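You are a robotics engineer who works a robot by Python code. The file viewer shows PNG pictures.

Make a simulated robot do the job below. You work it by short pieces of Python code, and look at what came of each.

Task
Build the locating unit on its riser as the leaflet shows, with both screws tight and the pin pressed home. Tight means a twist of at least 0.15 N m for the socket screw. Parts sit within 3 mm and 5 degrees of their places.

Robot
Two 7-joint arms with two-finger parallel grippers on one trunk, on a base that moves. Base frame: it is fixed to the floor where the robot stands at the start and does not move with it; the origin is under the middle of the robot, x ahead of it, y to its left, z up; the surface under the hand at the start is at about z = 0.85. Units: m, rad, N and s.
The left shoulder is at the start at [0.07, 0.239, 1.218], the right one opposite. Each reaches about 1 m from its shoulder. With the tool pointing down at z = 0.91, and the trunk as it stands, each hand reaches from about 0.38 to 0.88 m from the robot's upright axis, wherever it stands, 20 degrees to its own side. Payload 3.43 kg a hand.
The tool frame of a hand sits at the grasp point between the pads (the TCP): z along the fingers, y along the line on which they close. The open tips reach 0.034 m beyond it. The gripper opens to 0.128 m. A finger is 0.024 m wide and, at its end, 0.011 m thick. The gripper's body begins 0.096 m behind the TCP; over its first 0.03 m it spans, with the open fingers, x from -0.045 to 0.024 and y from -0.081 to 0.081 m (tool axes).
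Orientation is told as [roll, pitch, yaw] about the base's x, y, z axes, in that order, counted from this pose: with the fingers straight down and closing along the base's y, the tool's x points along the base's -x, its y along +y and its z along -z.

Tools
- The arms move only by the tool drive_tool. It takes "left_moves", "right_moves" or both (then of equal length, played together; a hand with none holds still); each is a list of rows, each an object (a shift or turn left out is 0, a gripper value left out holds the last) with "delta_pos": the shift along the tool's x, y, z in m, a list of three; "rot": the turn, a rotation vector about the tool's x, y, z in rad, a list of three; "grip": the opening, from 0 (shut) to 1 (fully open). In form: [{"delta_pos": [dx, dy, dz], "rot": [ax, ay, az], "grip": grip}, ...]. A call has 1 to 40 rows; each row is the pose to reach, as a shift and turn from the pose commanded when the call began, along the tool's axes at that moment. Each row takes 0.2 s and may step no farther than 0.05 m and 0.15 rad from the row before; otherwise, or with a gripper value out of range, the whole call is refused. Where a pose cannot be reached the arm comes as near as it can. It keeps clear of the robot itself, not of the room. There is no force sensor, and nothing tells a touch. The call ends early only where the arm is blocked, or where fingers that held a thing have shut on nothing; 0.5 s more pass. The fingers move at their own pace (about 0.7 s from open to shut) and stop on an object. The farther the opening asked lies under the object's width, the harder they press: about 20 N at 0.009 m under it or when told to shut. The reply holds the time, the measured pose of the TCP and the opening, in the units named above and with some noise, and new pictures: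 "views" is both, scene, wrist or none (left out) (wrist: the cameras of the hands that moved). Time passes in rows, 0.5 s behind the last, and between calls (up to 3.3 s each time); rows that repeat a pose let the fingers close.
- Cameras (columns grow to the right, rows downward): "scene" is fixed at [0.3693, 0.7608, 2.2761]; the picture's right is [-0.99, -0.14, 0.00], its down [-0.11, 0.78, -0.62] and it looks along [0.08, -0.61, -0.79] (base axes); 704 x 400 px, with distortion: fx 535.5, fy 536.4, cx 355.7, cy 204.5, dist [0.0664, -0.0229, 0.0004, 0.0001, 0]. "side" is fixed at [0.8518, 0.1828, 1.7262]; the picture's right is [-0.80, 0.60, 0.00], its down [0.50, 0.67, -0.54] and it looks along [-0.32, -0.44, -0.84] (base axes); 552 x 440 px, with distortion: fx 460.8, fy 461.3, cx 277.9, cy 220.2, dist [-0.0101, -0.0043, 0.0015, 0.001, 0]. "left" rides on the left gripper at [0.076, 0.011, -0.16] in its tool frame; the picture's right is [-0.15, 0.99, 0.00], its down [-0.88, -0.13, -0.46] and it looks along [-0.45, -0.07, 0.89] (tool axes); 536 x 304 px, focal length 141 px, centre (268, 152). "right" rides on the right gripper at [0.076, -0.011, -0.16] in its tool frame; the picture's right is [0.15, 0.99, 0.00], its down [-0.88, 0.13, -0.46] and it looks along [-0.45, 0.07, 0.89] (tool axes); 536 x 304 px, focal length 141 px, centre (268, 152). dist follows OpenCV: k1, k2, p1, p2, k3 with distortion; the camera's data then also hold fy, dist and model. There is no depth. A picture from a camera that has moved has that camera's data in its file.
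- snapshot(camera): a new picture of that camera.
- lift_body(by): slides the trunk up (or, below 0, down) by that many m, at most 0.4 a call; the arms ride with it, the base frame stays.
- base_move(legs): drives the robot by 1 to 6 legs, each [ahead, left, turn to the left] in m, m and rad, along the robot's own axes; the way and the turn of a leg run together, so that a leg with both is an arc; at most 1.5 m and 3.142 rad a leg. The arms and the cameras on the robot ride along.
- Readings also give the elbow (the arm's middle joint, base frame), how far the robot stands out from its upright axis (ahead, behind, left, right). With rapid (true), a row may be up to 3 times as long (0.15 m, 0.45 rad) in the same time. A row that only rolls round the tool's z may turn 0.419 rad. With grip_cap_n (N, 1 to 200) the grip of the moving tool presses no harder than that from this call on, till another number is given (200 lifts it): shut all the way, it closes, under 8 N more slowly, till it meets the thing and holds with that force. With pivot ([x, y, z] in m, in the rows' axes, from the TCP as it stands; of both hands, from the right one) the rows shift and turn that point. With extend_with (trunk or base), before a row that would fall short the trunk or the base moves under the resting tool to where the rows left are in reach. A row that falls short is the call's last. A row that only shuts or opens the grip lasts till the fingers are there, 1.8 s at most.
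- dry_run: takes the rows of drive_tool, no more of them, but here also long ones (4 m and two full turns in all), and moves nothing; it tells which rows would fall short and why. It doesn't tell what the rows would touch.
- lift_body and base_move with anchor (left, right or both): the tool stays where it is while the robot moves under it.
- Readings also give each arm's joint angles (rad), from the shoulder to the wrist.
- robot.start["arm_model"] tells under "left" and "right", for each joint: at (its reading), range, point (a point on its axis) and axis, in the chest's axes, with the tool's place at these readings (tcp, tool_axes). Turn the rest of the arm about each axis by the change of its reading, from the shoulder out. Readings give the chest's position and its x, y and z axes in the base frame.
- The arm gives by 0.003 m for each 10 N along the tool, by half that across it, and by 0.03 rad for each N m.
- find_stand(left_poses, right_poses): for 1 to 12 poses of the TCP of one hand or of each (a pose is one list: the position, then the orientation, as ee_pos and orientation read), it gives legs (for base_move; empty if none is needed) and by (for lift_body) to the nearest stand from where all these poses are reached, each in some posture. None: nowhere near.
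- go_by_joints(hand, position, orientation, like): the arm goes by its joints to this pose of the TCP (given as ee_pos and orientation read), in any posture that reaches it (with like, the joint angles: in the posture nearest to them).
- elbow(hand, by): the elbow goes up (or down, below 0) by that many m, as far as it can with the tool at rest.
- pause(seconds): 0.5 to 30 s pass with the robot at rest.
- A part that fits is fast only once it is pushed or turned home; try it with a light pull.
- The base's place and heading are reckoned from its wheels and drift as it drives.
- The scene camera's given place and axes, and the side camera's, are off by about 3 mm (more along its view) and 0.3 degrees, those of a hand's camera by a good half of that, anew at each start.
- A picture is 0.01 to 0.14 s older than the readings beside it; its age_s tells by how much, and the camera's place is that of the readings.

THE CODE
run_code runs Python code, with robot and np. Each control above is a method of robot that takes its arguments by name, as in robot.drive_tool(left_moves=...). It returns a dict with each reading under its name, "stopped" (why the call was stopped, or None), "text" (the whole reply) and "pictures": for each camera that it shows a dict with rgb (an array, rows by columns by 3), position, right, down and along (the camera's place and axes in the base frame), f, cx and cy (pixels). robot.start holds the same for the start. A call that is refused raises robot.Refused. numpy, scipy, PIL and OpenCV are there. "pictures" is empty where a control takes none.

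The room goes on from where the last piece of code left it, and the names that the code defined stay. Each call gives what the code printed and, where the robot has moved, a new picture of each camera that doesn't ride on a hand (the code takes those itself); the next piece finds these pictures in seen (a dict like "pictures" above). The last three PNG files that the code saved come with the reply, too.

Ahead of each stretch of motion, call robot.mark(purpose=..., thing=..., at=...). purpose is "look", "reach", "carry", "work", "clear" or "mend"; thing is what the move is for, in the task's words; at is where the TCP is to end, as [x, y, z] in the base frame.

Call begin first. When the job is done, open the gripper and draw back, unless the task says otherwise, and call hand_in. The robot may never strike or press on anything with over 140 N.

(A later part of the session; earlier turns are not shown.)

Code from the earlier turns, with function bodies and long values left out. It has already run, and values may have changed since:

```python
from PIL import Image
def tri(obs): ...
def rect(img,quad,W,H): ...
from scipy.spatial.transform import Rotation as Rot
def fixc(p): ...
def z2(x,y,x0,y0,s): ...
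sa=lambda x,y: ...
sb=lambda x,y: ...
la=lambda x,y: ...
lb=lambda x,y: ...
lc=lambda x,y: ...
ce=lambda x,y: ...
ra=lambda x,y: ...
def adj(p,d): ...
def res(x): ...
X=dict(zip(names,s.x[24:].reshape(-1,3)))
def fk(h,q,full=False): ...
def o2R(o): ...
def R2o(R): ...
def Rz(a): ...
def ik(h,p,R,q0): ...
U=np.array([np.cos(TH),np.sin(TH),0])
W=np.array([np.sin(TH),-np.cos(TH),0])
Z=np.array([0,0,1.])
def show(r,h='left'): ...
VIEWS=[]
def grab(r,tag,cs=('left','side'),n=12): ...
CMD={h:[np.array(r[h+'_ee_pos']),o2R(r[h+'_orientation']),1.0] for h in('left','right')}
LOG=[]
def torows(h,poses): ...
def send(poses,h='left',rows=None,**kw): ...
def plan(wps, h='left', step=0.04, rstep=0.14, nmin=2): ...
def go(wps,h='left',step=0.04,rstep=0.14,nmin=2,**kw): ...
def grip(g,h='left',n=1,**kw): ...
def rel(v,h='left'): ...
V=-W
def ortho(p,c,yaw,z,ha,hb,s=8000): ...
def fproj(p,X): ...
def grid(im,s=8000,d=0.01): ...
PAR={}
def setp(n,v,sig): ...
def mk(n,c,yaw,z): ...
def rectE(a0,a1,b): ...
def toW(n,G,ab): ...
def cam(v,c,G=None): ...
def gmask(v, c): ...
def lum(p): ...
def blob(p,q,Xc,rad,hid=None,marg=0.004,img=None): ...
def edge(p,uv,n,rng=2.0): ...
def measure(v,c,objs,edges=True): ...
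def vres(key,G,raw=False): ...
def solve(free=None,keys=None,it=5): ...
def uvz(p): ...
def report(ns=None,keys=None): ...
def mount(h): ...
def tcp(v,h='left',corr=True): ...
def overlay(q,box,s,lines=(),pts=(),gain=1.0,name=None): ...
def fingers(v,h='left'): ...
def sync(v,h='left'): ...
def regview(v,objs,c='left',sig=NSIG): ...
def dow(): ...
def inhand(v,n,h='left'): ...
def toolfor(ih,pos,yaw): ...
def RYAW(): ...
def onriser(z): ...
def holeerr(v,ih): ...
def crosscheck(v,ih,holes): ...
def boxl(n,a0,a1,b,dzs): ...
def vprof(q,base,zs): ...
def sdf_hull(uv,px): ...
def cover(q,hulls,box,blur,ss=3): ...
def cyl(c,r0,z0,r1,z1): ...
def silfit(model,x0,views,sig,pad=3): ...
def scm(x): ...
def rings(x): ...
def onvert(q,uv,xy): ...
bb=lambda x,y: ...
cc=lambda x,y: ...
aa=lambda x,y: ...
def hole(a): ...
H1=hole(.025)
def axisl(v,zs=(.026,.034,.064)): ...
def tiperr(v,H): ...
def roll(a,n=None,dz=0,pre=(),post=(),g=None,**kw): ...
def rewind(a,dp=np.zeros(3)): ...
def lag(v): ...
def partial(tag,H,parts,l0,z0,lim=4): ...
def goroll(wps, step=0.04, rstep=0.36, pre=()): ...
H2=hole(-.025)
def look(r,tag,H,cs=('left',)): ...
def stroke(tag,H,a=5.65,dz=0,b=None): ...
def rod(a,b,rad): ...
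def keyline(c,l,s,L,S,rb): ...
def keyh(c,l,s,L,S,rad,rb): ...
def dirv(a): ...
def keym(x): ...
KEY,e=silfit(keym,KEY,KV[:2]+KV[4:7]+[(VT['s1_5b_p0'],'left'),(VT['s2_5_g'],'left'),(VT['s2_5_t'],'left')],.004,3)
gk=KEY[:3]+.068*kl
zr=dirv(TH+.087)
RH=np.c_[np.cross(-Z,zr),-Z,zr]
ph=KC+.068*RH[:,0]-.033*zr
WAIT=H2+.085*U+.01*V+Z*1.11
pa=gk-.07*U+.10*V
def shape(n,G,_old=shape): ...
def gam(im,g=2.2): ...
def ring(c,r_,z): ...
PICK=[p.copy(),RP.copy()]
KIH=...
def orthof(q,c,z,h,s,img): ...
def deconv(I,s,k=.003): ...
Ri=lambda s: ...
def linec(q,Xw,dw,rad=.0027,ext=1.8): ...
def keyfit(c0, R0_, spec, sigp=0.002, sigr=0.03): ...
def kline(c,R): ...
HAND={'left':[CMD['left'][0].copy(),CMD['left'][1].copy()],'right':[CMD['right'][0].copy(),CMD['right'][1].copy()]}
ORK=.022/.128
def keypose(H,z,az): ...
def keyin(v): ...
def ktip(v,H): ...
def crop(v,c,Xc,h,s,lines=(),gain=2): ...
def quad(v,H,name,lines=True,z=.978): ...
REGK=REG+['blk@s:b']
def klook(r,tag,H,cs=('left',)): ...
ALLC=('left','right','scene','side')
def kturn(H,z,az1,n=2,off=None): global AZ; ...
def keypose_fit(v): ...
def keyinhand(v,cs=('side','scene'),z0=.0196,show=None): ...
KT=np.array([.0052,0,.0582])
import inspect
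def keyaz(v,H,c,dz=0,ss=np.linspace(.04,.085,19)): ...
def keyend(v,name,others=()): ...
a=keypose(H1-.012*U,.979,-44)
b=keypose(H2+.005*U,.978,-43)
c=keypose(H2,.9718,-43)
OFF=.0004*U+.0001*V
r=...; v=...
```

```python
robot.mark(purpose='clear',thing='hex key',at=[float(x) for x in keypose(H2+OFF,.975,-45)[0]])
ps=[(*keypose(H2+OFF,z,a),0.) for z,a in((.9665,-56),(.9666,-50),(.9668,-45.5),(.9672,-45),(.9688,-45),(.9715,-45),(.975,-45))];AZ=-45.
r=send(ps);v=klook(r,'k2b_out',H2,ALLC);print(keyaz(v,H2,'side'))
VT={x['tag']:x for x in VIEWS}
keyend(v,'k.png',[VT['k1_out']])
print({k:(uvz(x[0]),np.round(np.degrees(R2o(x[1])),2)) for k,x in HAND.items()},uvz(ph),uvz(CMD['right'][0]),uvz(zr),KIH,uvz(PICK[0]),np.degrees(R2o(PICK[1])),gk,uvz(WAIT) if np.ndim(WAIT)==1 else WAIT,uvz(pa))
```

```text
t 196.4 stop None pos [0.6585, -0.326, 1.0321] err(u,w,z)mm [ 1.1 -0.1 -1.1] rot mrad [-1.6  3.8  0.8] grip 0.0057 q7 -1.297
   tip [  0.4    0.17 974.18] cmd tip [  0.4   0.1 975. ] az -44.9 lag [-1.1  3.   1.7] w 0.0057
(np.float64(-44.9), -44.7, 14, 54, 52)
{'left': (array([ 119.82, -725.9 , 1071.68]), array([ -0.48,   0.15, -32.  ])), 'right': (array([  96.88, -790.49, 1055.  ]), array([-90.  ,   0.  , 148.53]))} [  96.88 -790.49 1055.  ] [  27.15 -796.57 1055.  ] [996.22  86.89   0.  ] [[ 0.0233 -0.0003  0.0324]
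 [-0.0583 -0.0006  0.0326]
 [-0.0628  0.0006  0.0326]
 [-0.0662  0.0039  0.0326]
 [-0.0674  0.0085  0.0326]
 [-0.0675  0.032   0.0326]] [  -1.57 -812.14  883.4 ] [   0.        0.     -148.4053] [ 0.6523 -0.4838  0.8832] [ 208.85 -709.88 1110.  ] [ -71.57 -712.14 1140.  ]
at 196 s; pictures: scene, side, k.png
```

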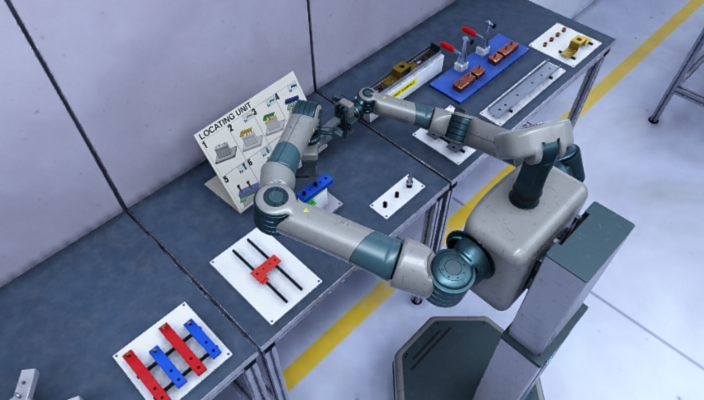

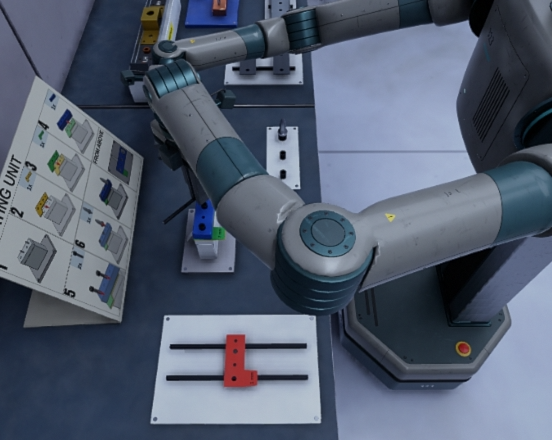

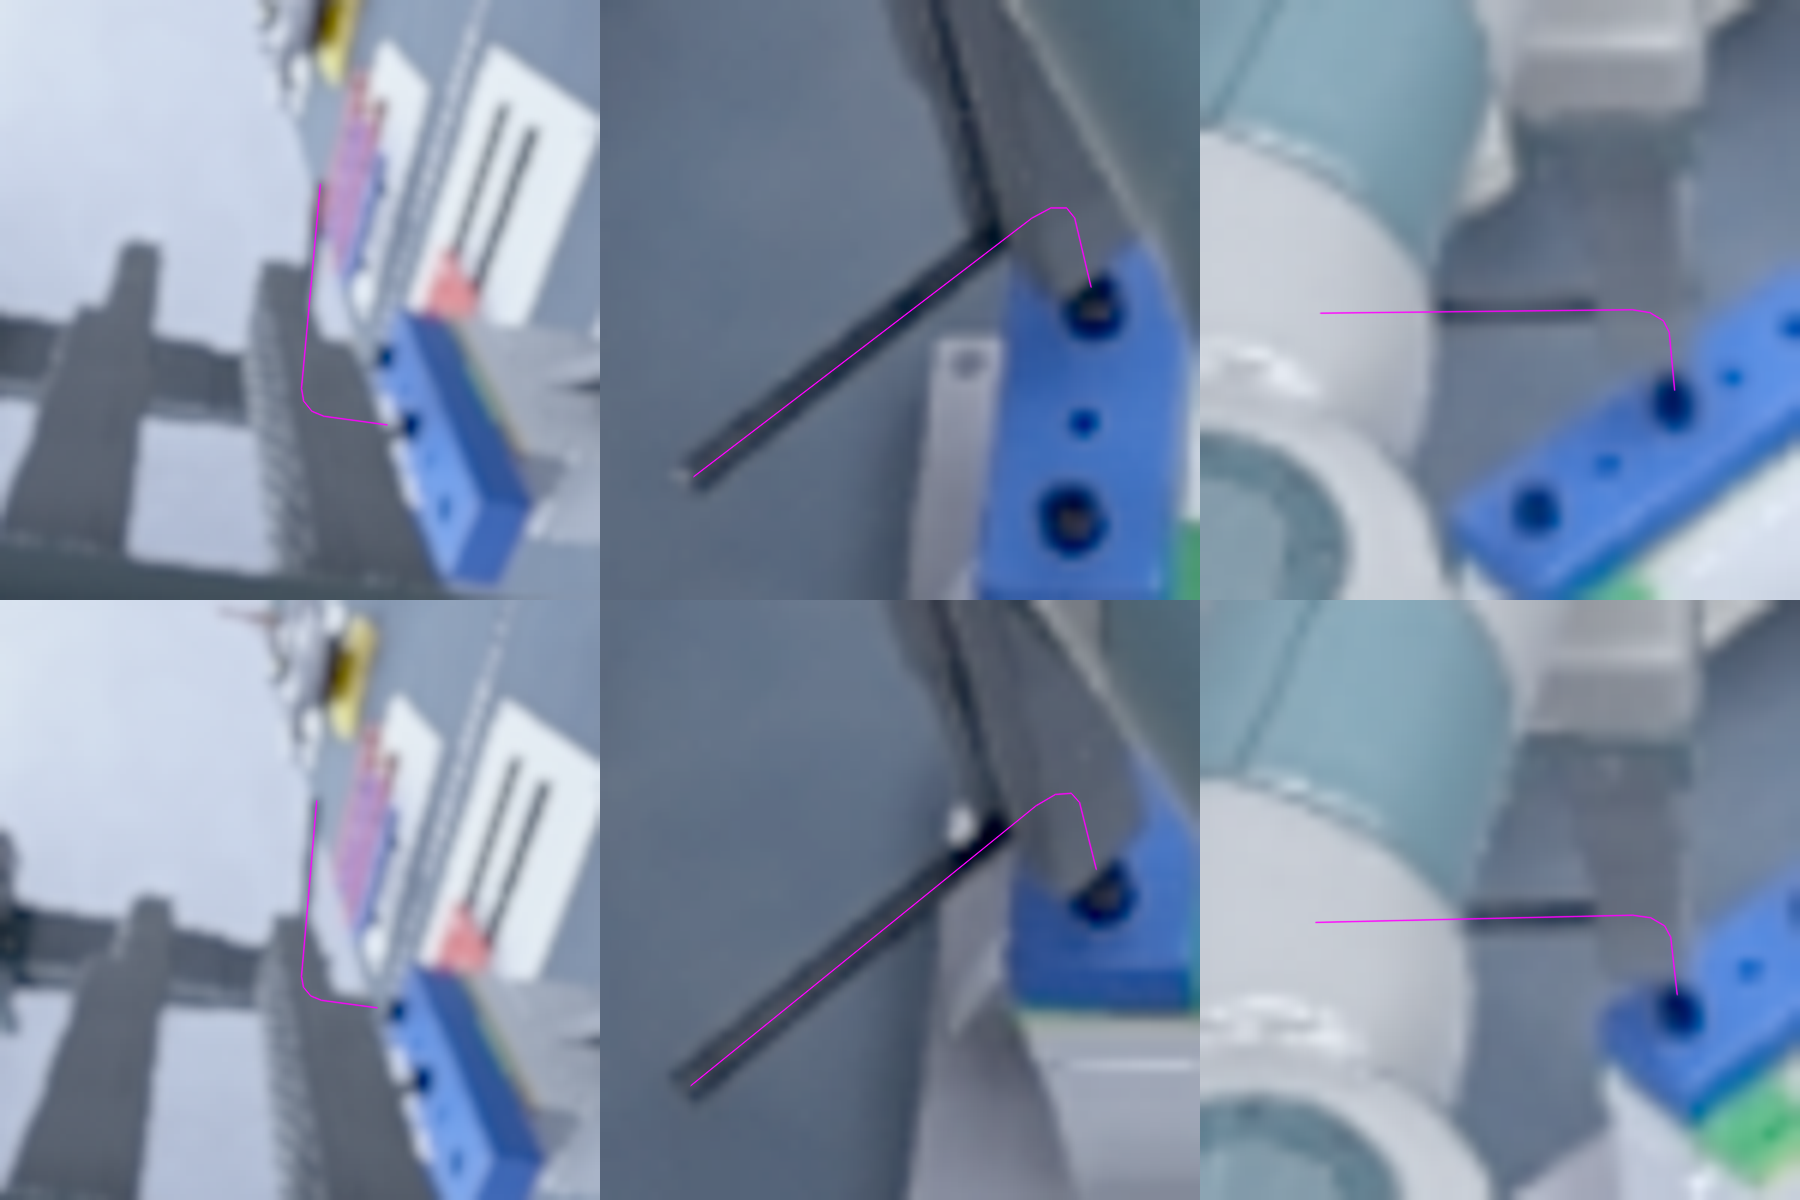

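```python
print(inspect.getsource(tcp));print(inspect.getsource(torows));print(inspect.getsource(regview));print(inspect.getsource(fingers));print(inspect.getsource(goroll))
vb=VT['key_both'];tL,RL=tcp(vb);tR,RR=tcp(vb,'right')
print(uvz(tL),uvz(tR),uvz(HAND['left'][0]),uvz(HAND['right'][0]))
k0=kline(tL+RL@(KT-[0,0,KEY[5]+.0059]),RL);print((k0-tR)@RR)
pL=HAND['left'][0]+Z*.0059;k1=kline(pL+HAND['left'][1]@(KT-[0,0,KEY[5]]),HAND['left'][1]);print((k1-tR)@RR)
tR2,RR2=tcp(v,'right');print(uvz(tR2-CMD['right'][0]),uvz(tR-HAND['right'][0]))
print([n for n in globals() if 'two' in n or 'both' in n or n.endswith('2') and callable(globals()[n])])
```

```text
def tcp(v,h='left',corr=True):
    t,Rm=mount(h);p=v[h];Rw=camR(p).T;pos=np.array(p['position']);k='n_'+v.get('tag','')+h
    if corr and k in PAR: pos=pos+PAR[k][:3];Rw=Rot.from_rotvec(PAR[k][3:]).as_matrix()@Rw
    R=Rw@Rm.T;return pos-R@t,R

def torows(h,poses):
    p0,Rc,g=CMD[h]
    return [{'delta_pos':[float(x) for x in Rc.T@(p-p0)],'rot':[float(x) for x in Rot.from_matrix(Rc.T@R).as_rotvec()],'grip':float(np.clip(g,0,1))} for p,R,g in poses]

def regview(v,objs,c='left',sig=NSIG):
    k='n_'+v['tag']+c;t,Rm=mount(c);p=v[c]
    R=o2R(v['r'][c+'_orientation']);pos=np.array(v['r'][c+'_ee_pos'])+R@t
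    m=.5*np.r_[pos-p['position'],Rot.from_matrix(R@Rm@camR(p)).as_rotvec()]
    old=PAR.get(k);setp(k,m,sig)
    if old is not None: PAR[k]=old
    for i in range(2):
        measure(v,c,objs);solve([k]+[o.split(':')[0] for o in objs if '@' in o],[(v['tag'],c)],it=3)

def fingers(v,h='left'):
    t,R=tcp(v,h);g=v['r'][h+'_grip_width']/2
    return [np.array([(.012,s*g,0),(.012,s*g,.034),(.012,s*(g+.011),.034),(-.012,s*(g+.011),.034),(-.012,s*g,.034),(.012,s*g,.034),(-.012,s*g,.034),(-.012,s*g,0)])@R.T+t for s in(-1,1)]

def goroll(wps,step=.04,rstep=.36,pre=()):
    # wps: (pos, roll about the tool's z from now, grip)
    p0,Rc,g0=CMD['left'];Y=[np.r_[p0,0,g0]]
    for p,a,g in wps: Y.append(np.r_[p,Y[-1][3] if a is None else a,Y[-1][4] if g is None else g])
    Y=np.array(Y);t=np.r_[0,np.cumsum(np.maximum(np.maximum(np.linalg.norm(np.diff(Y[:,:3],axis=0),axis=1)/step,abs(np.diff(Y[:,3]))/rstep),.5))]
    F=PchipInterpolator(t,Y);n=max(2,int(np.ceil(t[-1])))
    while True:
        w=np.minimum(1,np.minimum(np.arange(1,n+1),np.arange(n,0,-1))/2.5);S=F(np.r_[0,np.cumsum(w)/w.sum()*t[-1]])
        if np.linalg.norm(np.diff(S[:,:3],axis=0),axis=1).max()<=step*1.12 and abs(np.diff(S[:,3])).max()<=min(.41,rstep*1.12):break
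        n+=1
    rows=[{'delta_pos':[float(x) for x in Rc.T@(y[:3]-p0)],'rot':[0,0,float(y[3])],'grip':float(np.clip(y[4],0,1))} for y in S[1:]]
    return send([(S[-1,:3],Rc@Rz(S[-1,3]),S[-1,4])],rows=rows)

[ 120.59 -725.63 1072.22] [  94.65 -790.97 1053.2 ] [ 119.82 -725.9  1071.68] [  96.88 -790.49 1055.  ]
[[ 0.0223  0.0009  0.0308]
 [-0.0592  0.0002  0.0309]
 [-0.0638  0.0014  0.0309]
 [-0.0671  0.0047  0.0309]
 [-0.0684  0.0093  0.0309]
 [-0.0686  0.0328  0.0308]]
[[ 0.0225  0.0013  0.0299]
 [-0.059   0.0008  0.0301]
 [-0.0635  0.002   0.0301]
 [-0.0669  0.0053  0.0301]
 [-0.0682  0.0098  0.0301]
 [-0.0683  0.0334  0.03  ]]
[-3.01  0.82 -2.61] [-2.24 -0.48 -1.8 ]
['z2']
at 196 s; pictures: none, as the robot has not moved
```

```python
def send2(PL,PR,dry=False):
    n=max(len(PL),len(PR));PL=list(PL)+[PL[-1]]*(n-len(PL));PR=list(PR)+[PR[-1]]*(n-len(PR))
    kw=dict(left_moves=torows('left',PL),right_moves=torows('right',PR))
    if dry: return robot.dry_run(**kw)
    r=robot.drive_tool(**kw)
    for h,P in(('left',PL),('right',PR)):
        CMD[h]=[np.array(P[-1][0]),np.array(P[-1][1]),P[-1][2]]
        e=np.array(r[h+'_ee_pos'])-CMD[h][0];er=Rot.from_matrix(o2R(r[h+'_orientation'])@CMD[h][1].T).as_rotvec()
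        LOG.append((h,CMD[h],{k:x for k,x in r.items() if k!='pictures'}))
        print(h,'t',r['clock'],'stop',r['stopped'],'err uvz',uvz(e),'rot',np.round(er*1e3,1),'grip',r[h+'_grip_width'],'q7',r[h+'_joint angles'][6])
    if r['stopped']: print(r['text'])
    return r
hold=lambda h,n:[tuple(CMD[h])]*n
PL=plan([(CMD['left'][0]+Z*.012,None,0.),(pL,HAND['left'][1],0.)],'left',step=.03)
PR=plan([(ph,RH,ORK)],'right',step=.025)
PR=hold('right',len(PL)+2-len(PR))+PR
print(len(PL),len(PR),ORK)
robot.mark(purpose='carry',thing='hex key',at=[float(x) for x in pL])
r=send2(PL,PR)
v=grab(r,'key_back',ALLC,n=12);regview(v,REGK);regview(v,['rbase','tray'],'right')
tR,RR=tcp(v,'right');print((keyin(v)-tR)@RR)
def both(v,name):
    t,R=tcp(v);c=t+R@(KT-[0,0,KEY[5]])-R[:,0]*.05;L=[keyin(v)]+fingers(v,'right')
    Image.fromarray(np.hstack([crop(v,cc,c,h,s,L) for cc,h,s in(('right',50,6),('left',50,6),('side',30,10))])).save(name)
both(v,'k.png')
```

```text
10 12 0.171875
left t 199.2 stop None err uvz [0.64 0.46 1.12] rot [ 1.4 -0.3 -1.5] grip 0.0057 q7 -2.011
right t 199.2 stop None err uvz [-0.96 -0.19 -1.3 ] rot [-1.4 -2.7 -8.4] grip 0.0219 q7 0.164
[[ 0.0236  0.0007  0.0297]
 [-0.058   0.      0.03  ]
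 [-0.0625  0.0012  0.03  ]
 [-0.0659  0.0045  0.03  ]
 [-0.0671  0.009   0.03  ]
 [-0.0673  0.0326  0.0299]]
at 199 s; pictures: scene, side, k.png
```

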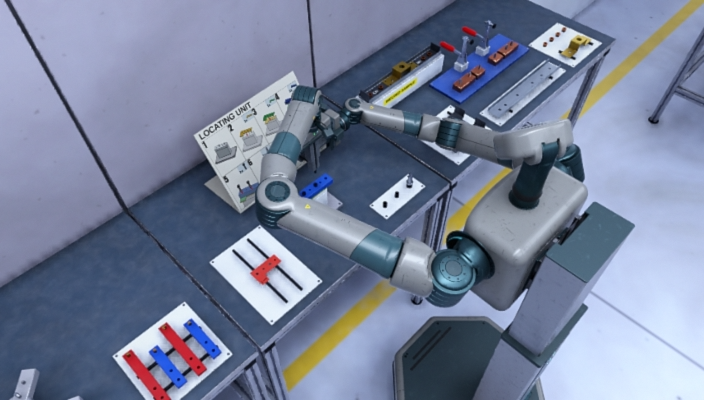

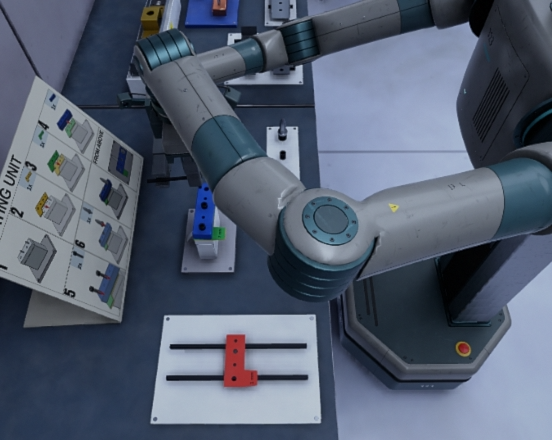

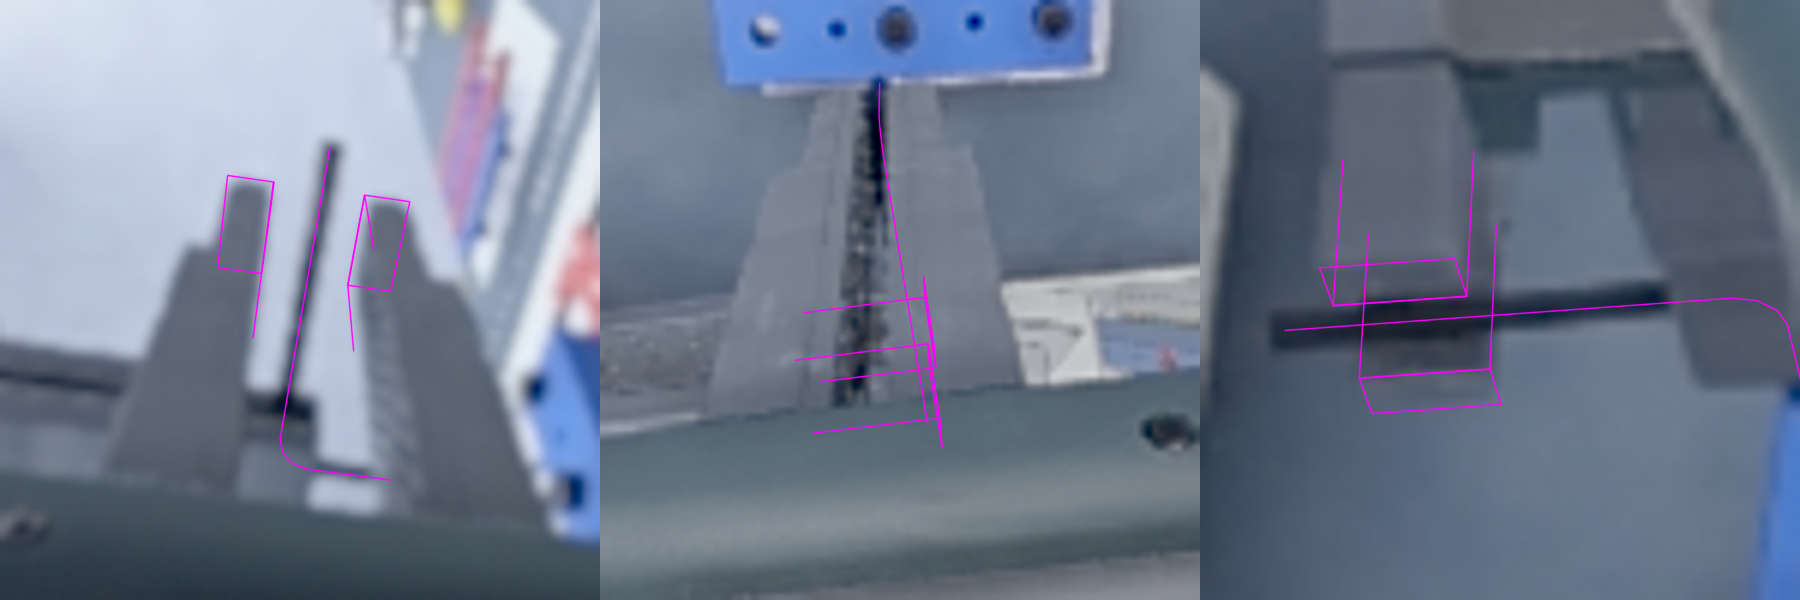

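```python
robot.mark(purpose='reach',thing='hex key',at=[float(x) for x in ph])
r=send([(CMD['right'][0],CMD['right'][1],0.)],'right')
print(r['left_grip_width'],r['right_grip_width'])
v=grab(r,'key_back2',ALLC,n=8);regview(v,REGK);regview(v,['rbase','tray'],'right');both(v,'k.png')
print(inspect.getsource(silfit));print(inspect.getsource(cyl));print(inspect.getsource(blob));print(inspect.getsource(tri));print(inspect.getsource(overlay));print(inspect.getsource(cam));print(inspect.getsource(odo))
print(X['pin'],uvz(X['pin']))
```

```text
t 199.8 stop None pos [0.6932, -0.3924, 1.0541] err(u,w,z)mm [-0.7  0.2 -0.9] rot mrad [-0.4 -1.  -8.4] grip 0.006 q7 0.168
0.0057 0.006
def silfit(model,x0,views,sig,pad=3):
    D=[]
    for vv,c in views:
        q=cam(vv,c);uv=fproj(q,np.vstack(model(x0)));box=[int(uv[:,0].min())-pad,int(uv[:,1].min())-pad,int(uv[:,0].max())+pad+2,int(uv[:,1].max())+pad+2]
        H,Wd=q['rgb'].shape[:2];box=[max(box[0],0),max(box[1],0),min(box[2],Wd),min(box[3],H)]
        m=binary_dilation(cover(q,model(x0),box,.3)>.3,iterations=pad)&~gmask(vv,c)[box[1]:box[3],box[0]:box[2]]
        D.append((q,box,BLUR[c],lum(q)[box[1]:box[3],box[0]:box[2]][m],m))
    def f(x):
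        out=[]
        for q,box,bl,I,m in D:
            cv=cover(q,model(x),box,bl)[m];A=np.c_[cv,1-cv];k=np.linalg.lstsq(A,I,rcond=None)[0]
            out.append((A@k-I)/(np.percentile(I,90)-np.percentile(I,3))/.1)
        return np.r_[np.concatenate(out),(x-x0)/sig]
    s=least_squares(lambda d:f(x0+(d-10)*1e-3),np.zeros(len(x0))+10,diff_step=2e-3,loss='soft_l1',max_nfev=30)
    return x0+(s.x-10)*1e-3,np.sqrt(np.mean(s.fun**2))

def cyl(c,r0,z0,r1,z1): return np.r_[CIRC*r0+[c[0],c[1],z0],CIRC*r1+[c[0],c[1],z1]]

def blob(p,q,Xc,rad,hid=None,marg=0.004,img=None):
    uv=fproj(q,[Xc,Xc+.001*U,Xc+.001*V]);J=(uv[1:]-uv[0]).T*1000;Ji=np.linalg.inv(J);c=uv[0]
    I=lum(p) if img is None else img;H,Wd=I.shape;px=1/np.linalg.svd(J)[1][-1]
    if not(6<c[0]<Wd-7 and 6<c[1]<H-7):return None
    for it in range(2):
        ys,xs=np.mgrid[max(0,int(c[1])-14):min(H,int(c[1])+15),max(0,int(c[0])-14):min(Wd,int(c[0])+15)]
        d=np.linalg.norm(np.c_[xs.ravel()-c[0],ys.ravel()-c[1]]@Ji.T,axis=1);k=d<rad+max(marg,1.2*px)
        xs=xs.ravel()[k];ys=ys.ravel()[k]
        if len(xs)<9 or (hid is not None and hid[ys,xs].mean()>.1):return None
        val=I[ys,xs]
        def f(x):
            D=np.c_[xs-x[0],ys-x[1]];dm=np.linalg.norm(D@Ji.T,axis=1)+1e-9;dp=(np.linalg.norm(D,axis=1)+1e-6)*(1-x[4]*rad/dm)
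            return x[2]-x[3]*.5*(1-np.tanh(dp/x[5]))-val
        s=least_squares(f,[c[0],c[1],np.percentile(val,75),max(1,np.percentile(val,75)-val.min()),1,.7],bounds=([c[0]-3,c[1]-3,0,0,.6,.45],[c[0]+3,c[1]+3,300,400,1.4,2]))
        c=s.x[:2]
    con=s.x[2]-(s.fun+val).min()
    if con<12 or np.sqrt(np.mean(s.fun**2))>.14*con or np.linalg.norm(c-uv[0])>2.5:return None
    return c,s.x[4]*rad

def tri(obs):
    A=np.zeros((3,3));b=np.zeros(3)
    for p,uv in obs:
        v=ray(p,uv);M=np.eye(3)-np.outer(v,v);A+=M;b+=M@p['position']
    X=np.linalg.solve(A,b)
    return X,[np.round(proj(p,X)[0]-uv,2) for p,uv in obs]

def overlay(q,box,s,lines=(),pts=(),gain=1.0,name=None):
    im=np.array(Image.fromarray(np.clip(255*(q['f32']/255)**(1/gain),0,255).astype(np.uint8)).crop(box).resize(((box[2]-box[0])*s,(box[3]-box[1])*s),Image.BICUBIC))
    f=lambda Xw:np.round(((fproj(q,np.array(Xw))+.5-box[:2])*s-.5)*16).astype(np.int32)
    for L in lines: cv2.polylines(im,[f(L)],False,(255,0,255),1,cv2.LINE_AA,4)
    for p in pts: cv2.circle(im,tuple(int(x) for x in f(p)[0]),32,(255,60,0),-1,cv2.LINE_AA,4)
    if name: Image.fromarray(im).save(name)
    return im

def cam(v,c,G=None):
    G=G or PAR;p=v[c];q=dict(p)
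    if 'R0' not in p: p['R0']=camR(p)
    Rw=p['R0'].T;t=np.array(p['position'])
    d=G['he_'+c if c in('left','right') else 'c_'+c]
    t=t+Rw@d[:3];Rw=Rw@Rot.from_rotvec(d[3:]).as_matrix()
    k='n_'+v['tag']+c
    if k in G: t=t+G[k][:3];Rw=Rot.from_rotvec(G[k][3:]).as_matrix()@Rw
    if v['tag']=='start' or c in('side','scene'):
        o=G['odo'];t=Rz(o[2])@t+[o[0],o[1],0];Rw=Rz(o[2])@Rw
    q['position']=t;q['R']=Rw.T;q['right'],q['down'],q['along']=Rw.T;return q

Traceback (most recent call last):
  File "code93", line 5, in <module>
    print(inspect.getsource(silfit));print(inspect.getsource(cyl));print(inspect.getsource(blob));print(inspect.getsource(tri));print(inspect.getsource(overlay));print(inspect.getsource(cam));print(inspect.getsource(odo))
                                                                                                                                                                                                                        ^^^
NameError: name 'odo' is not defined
at 200 s; pictures: scene, side, k.png
```

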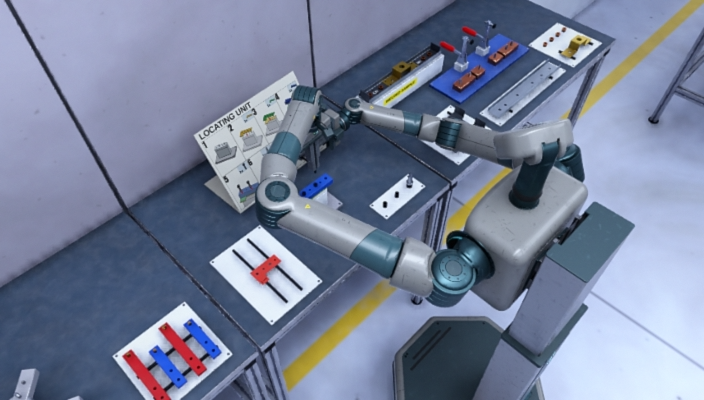

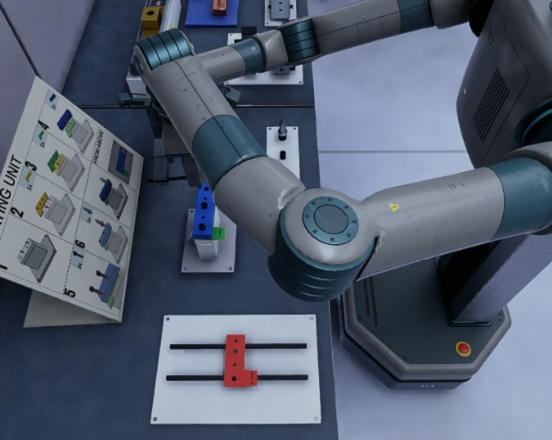

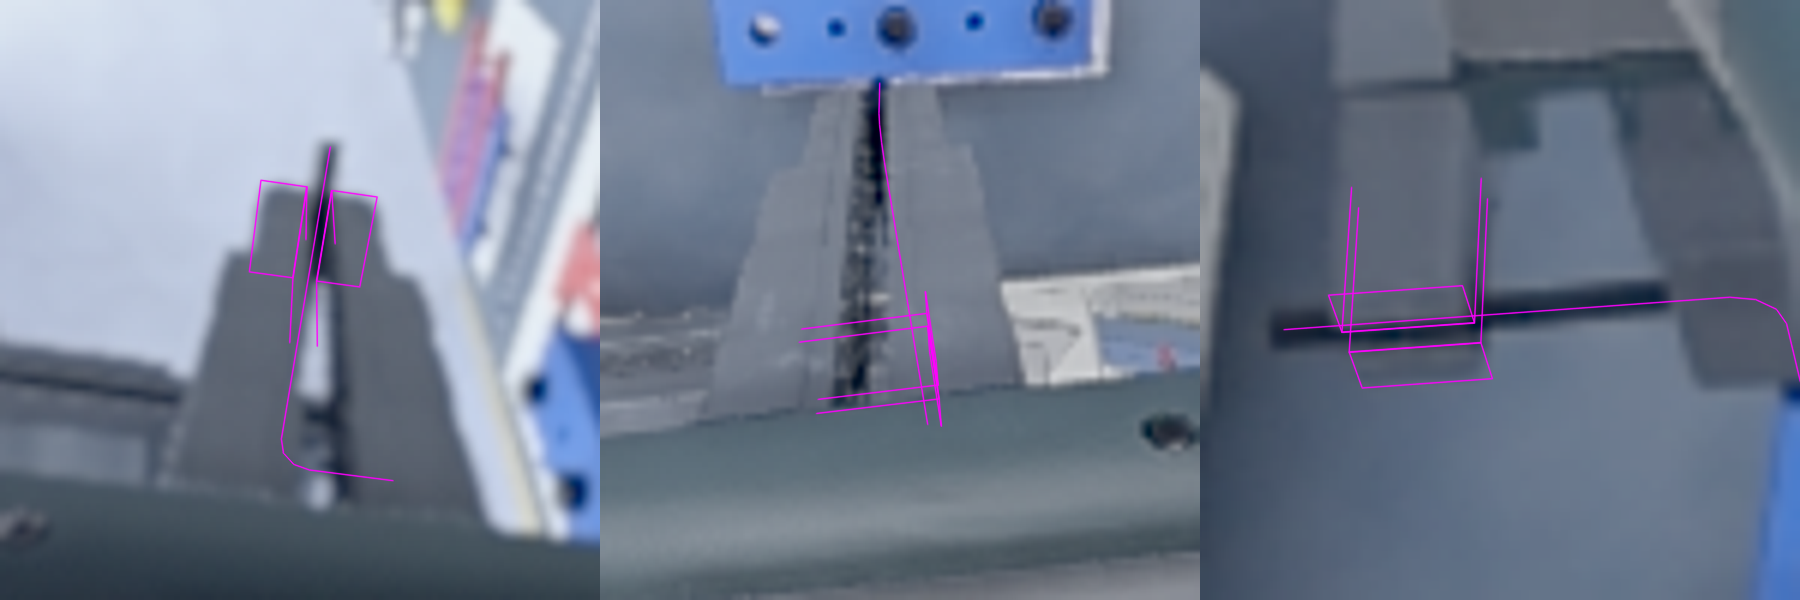

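```python
VT={x['tag']:x for x in VIEWS}
o=PAR['odo'];PIN=Rz(o[2])@X['pin']+[o[0],o[1],0];print(uvz(PIN))
P0=PIN*[1,1,0]
ims=[]
for t,c,h in [('above_s1','left',25),('at_s1','left',25),('above_s2','left',25),('grip_s2','left',25),('r_high','right',25),('key_back2','side',20),('key_back2','scene',20),('stand','right',25)]:
    vv=VT[t]
    if c not in vv: print('no',t,c);ims.append(np.zeros((400,400,3),np.uint8));continue
    q=cam(vv,c);print(t,c,fproj(q,P0+Z*.895)[0],uvz(q['position']))
    ims.append(crop(vv,c,P0+Z*.89,h,200//h,[],gain=1.5))
Image.fromarray(np.vstack([np.hstack(ims[:4]),np.hstack(ims[4:])])).save('p.png')
```

```text
[-161.93 -558.97  923.39]
above_s1 left [346.0339  96.7726] [ -73.45 -626.93 1104.63]
at_s1 left [358.5837 100.6121] [ -71.25 -627.84 1076.29]
above_s2 left [306.7989 117.9386] [-133.12 -627.81 1098.25]
grip_s2 left [311.5391 119.955 ] [-130.8  -627.52 1077.04]
r_high right [227.5644 149.6644] [   1.63 -729.12 1299.39]
key_back2 side [282.1806 125.523 ] [ 645.84 -580.09 1723.28]
key_back2 scene [409.8547 177.5622] [ 831.41  148.34 2275.88]
stand right [331.5686 134.2622] [-405.5  -424.47 1355.67]
at 200 s; pictures: p.png
```

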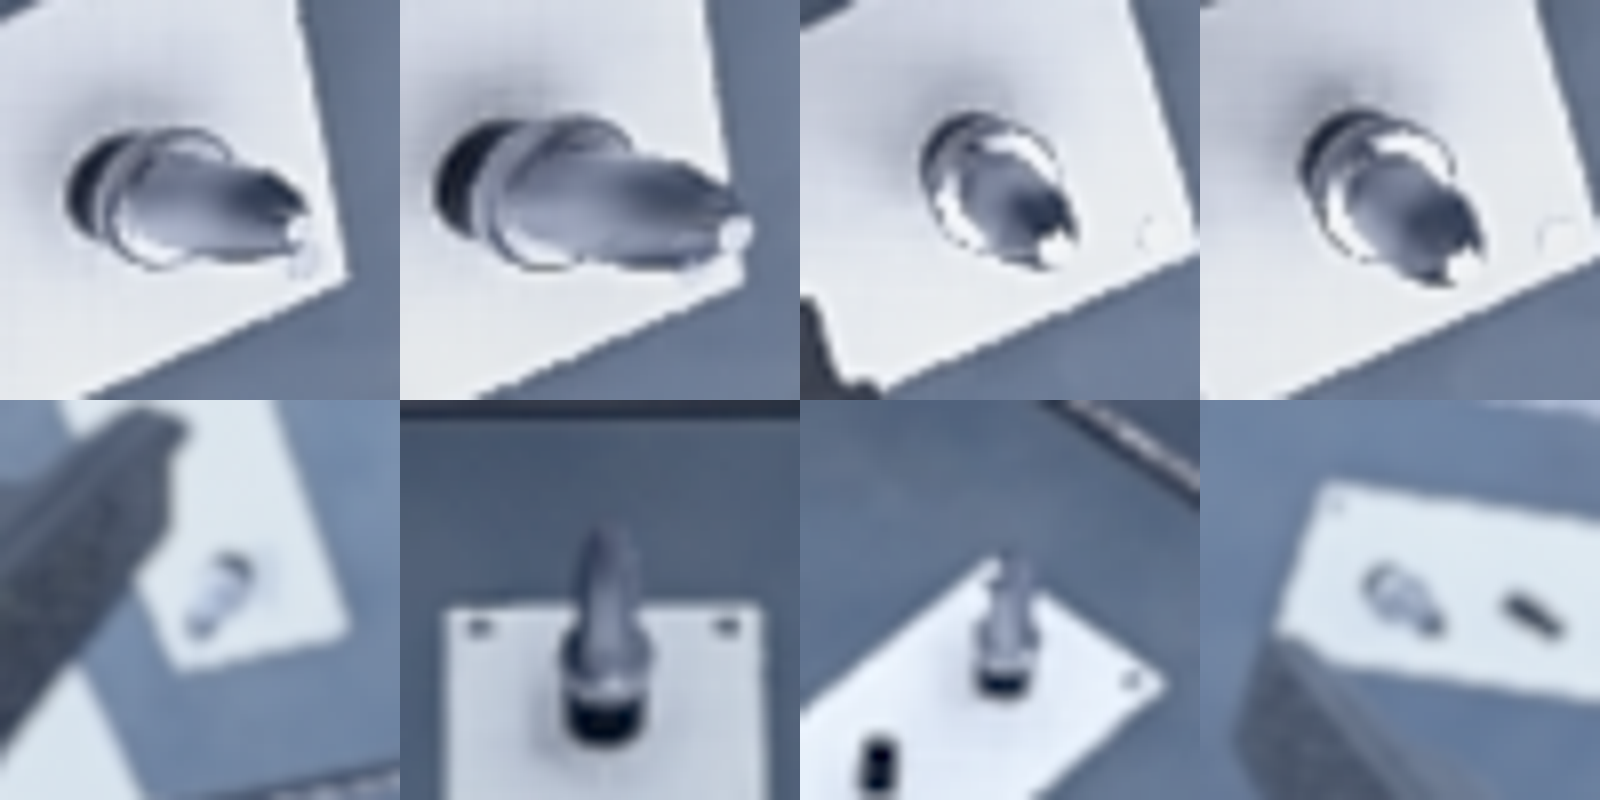

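```python
def unc(vv,c,Xc,h,s,xy):
    q=cam(vv,c);u_=fproj(q,Xc)[0].astype(int);return q,(np.array(xy)+.5)/s-.5+u_-h
obs=[unc(VT[t],'left',P0+Z*.89,25,8,xy) for t,xy in(('above_s1',(297,230)),('at_s1',(335,235)),('above_s2',(255,248)),('grip_s2',(263,268)))]
Xt,res=tri(obs);print(uvz(Xt),res)
obs2=obs+[unc(VT['key_back2'],'side',P0+Z*.89,20,10,(208,128))]
Xt2,res=tri(obs2);print(uvz(Xt2),res)
PP=dict(rh=.010,zt0=.8505,zc0=.8745,zc1=.8805,rc=.012,rb=.008,zb=.908,zt=.924,rt=.0025)
def pinlines(c,P=PP,dz=0,holder=True):
    L=[ring(c,P['rc'],P['zc0']+dz),ring(c,P['rc'],P['zc1']+dz),ring(c,P['rb'],P['zc1']+dz),ring(c,P['rb'],P['zb']+dz),ring(c,P['rt'],P['zt']+dz)]
    return L+([ring(c,P['rh'],P['zt0'])] if holder else [])
def showpin(c,name):
    ims=[crop(VT[t],cc,P0+Z*.89,h,s,pinlines(c),gain=1.5) for t,cc,h,s in[('above_s1','left',20,15),('at_s1','left',20,15),('above_s2','left',20,15),('grip_s2','left',20,15),('key_back2','side',15,20),('key_back2','scene',12,25)]]
    Image.fromarray(np.vstack([np.hstack(ims[:3]),np.hstack(ims[3:])])).save(name)
print(PAR['stray'])
showpin(Xt2*[1,1,0],'p.png')
```

```text
[-161.47 -558.99  920.58] [array([ 0.27, -0.14]), array([-0.3 , -0.05]), array([-0.07,  0.34]), array([ 0.06, -0.19])]
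[-161.64 -558.76  919.94] [array([ 0.16, -0.09]), array([-0.51, -0.02]), array([-0.03,  0.3 ]), array([ 0.08, -0.25]), array([ 0.03, -0.09])]
[ 0.3892 -0.4139  0.8518  0.93  ]
at 200 s; pictures: p.png
```

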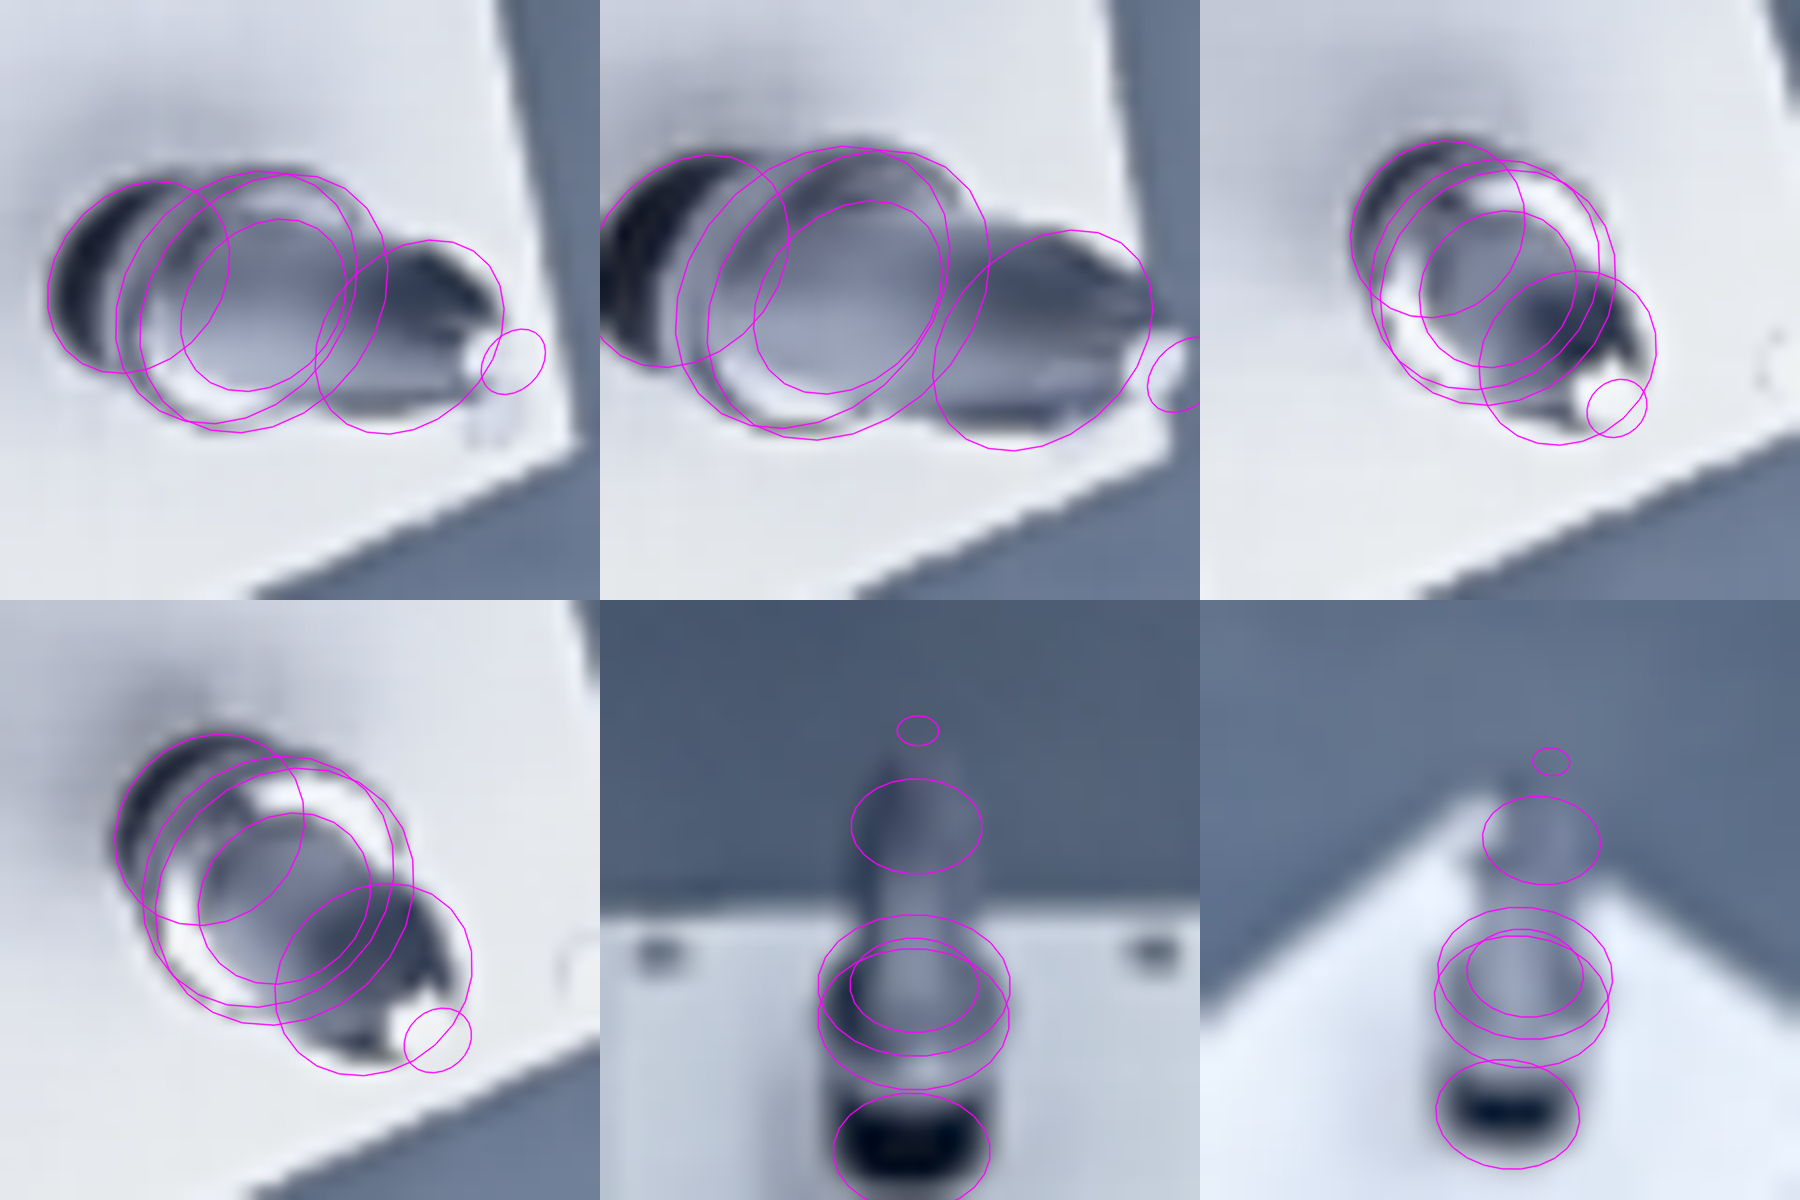

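```python
PP.update(rh=.0103,zt0=.8518,zc0=.8708,zc1=.8768,rc=.0122,rb=.008,zb=.902,zt=.920,rt=.0026)
PC=(Xt2*[1,1,0])+.0003*V
showpin(PC,'p.png')
# leaflet for the pin's shape
best=[]
for vv in VIEWS:
    for c in('left','right'):
        if c in vv:
            q=cam(vv,c);Xl=.30*U+.93*W+.95*Z
            d=Xl-q['position']
            if d@q['along']>0:
                uv=fproj(q,Xl)[0]
                if 20<uv[0]<516 and 20<uv[1]<200: best.append((round(float(d@q['along']),3),vv['tag'],c,np.round(uv)))
print(sorted(best,key=lambda x:x[0])[:15])
```

```text
[(0.18, 's1_5_p0', 'left', array([89., 68.])), (0.181, 's1_4_g', 'left', array([443.,  69.])), (0.182, 's1_in', 'left', array([441.,  65.])), (0.182, 's1_w1', 'left', array([443.,  69.])), (0.182, 's1_g2', 'left', array([443.,  70.])), (0.182, 's1_5_g', 'left', array([442.,  69.])), (0.183, 's1_3_g', 'left', array([442.,  70.])), (0.205, 's1_mouth', 'left', array([422.,  67.])), (0.21, 's1_hover', 'left', array([417.,  65.])), (0.227, 's2_4_t', 'left', array([436., 144.])), (0.228, 's2_2_t', 'left', array([435., 144.])), (0.228, 's2_3_t', 'left', array([436., 143.])), (0.229, 's1_pull', 'left', array([417., 144.])), (0.23, 's1_pushturn', 'left', array([416., 145.])), (0.23, 's2_t1', 'left', array([434., 144.]))]
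at 200 s; pictures: p.png
```

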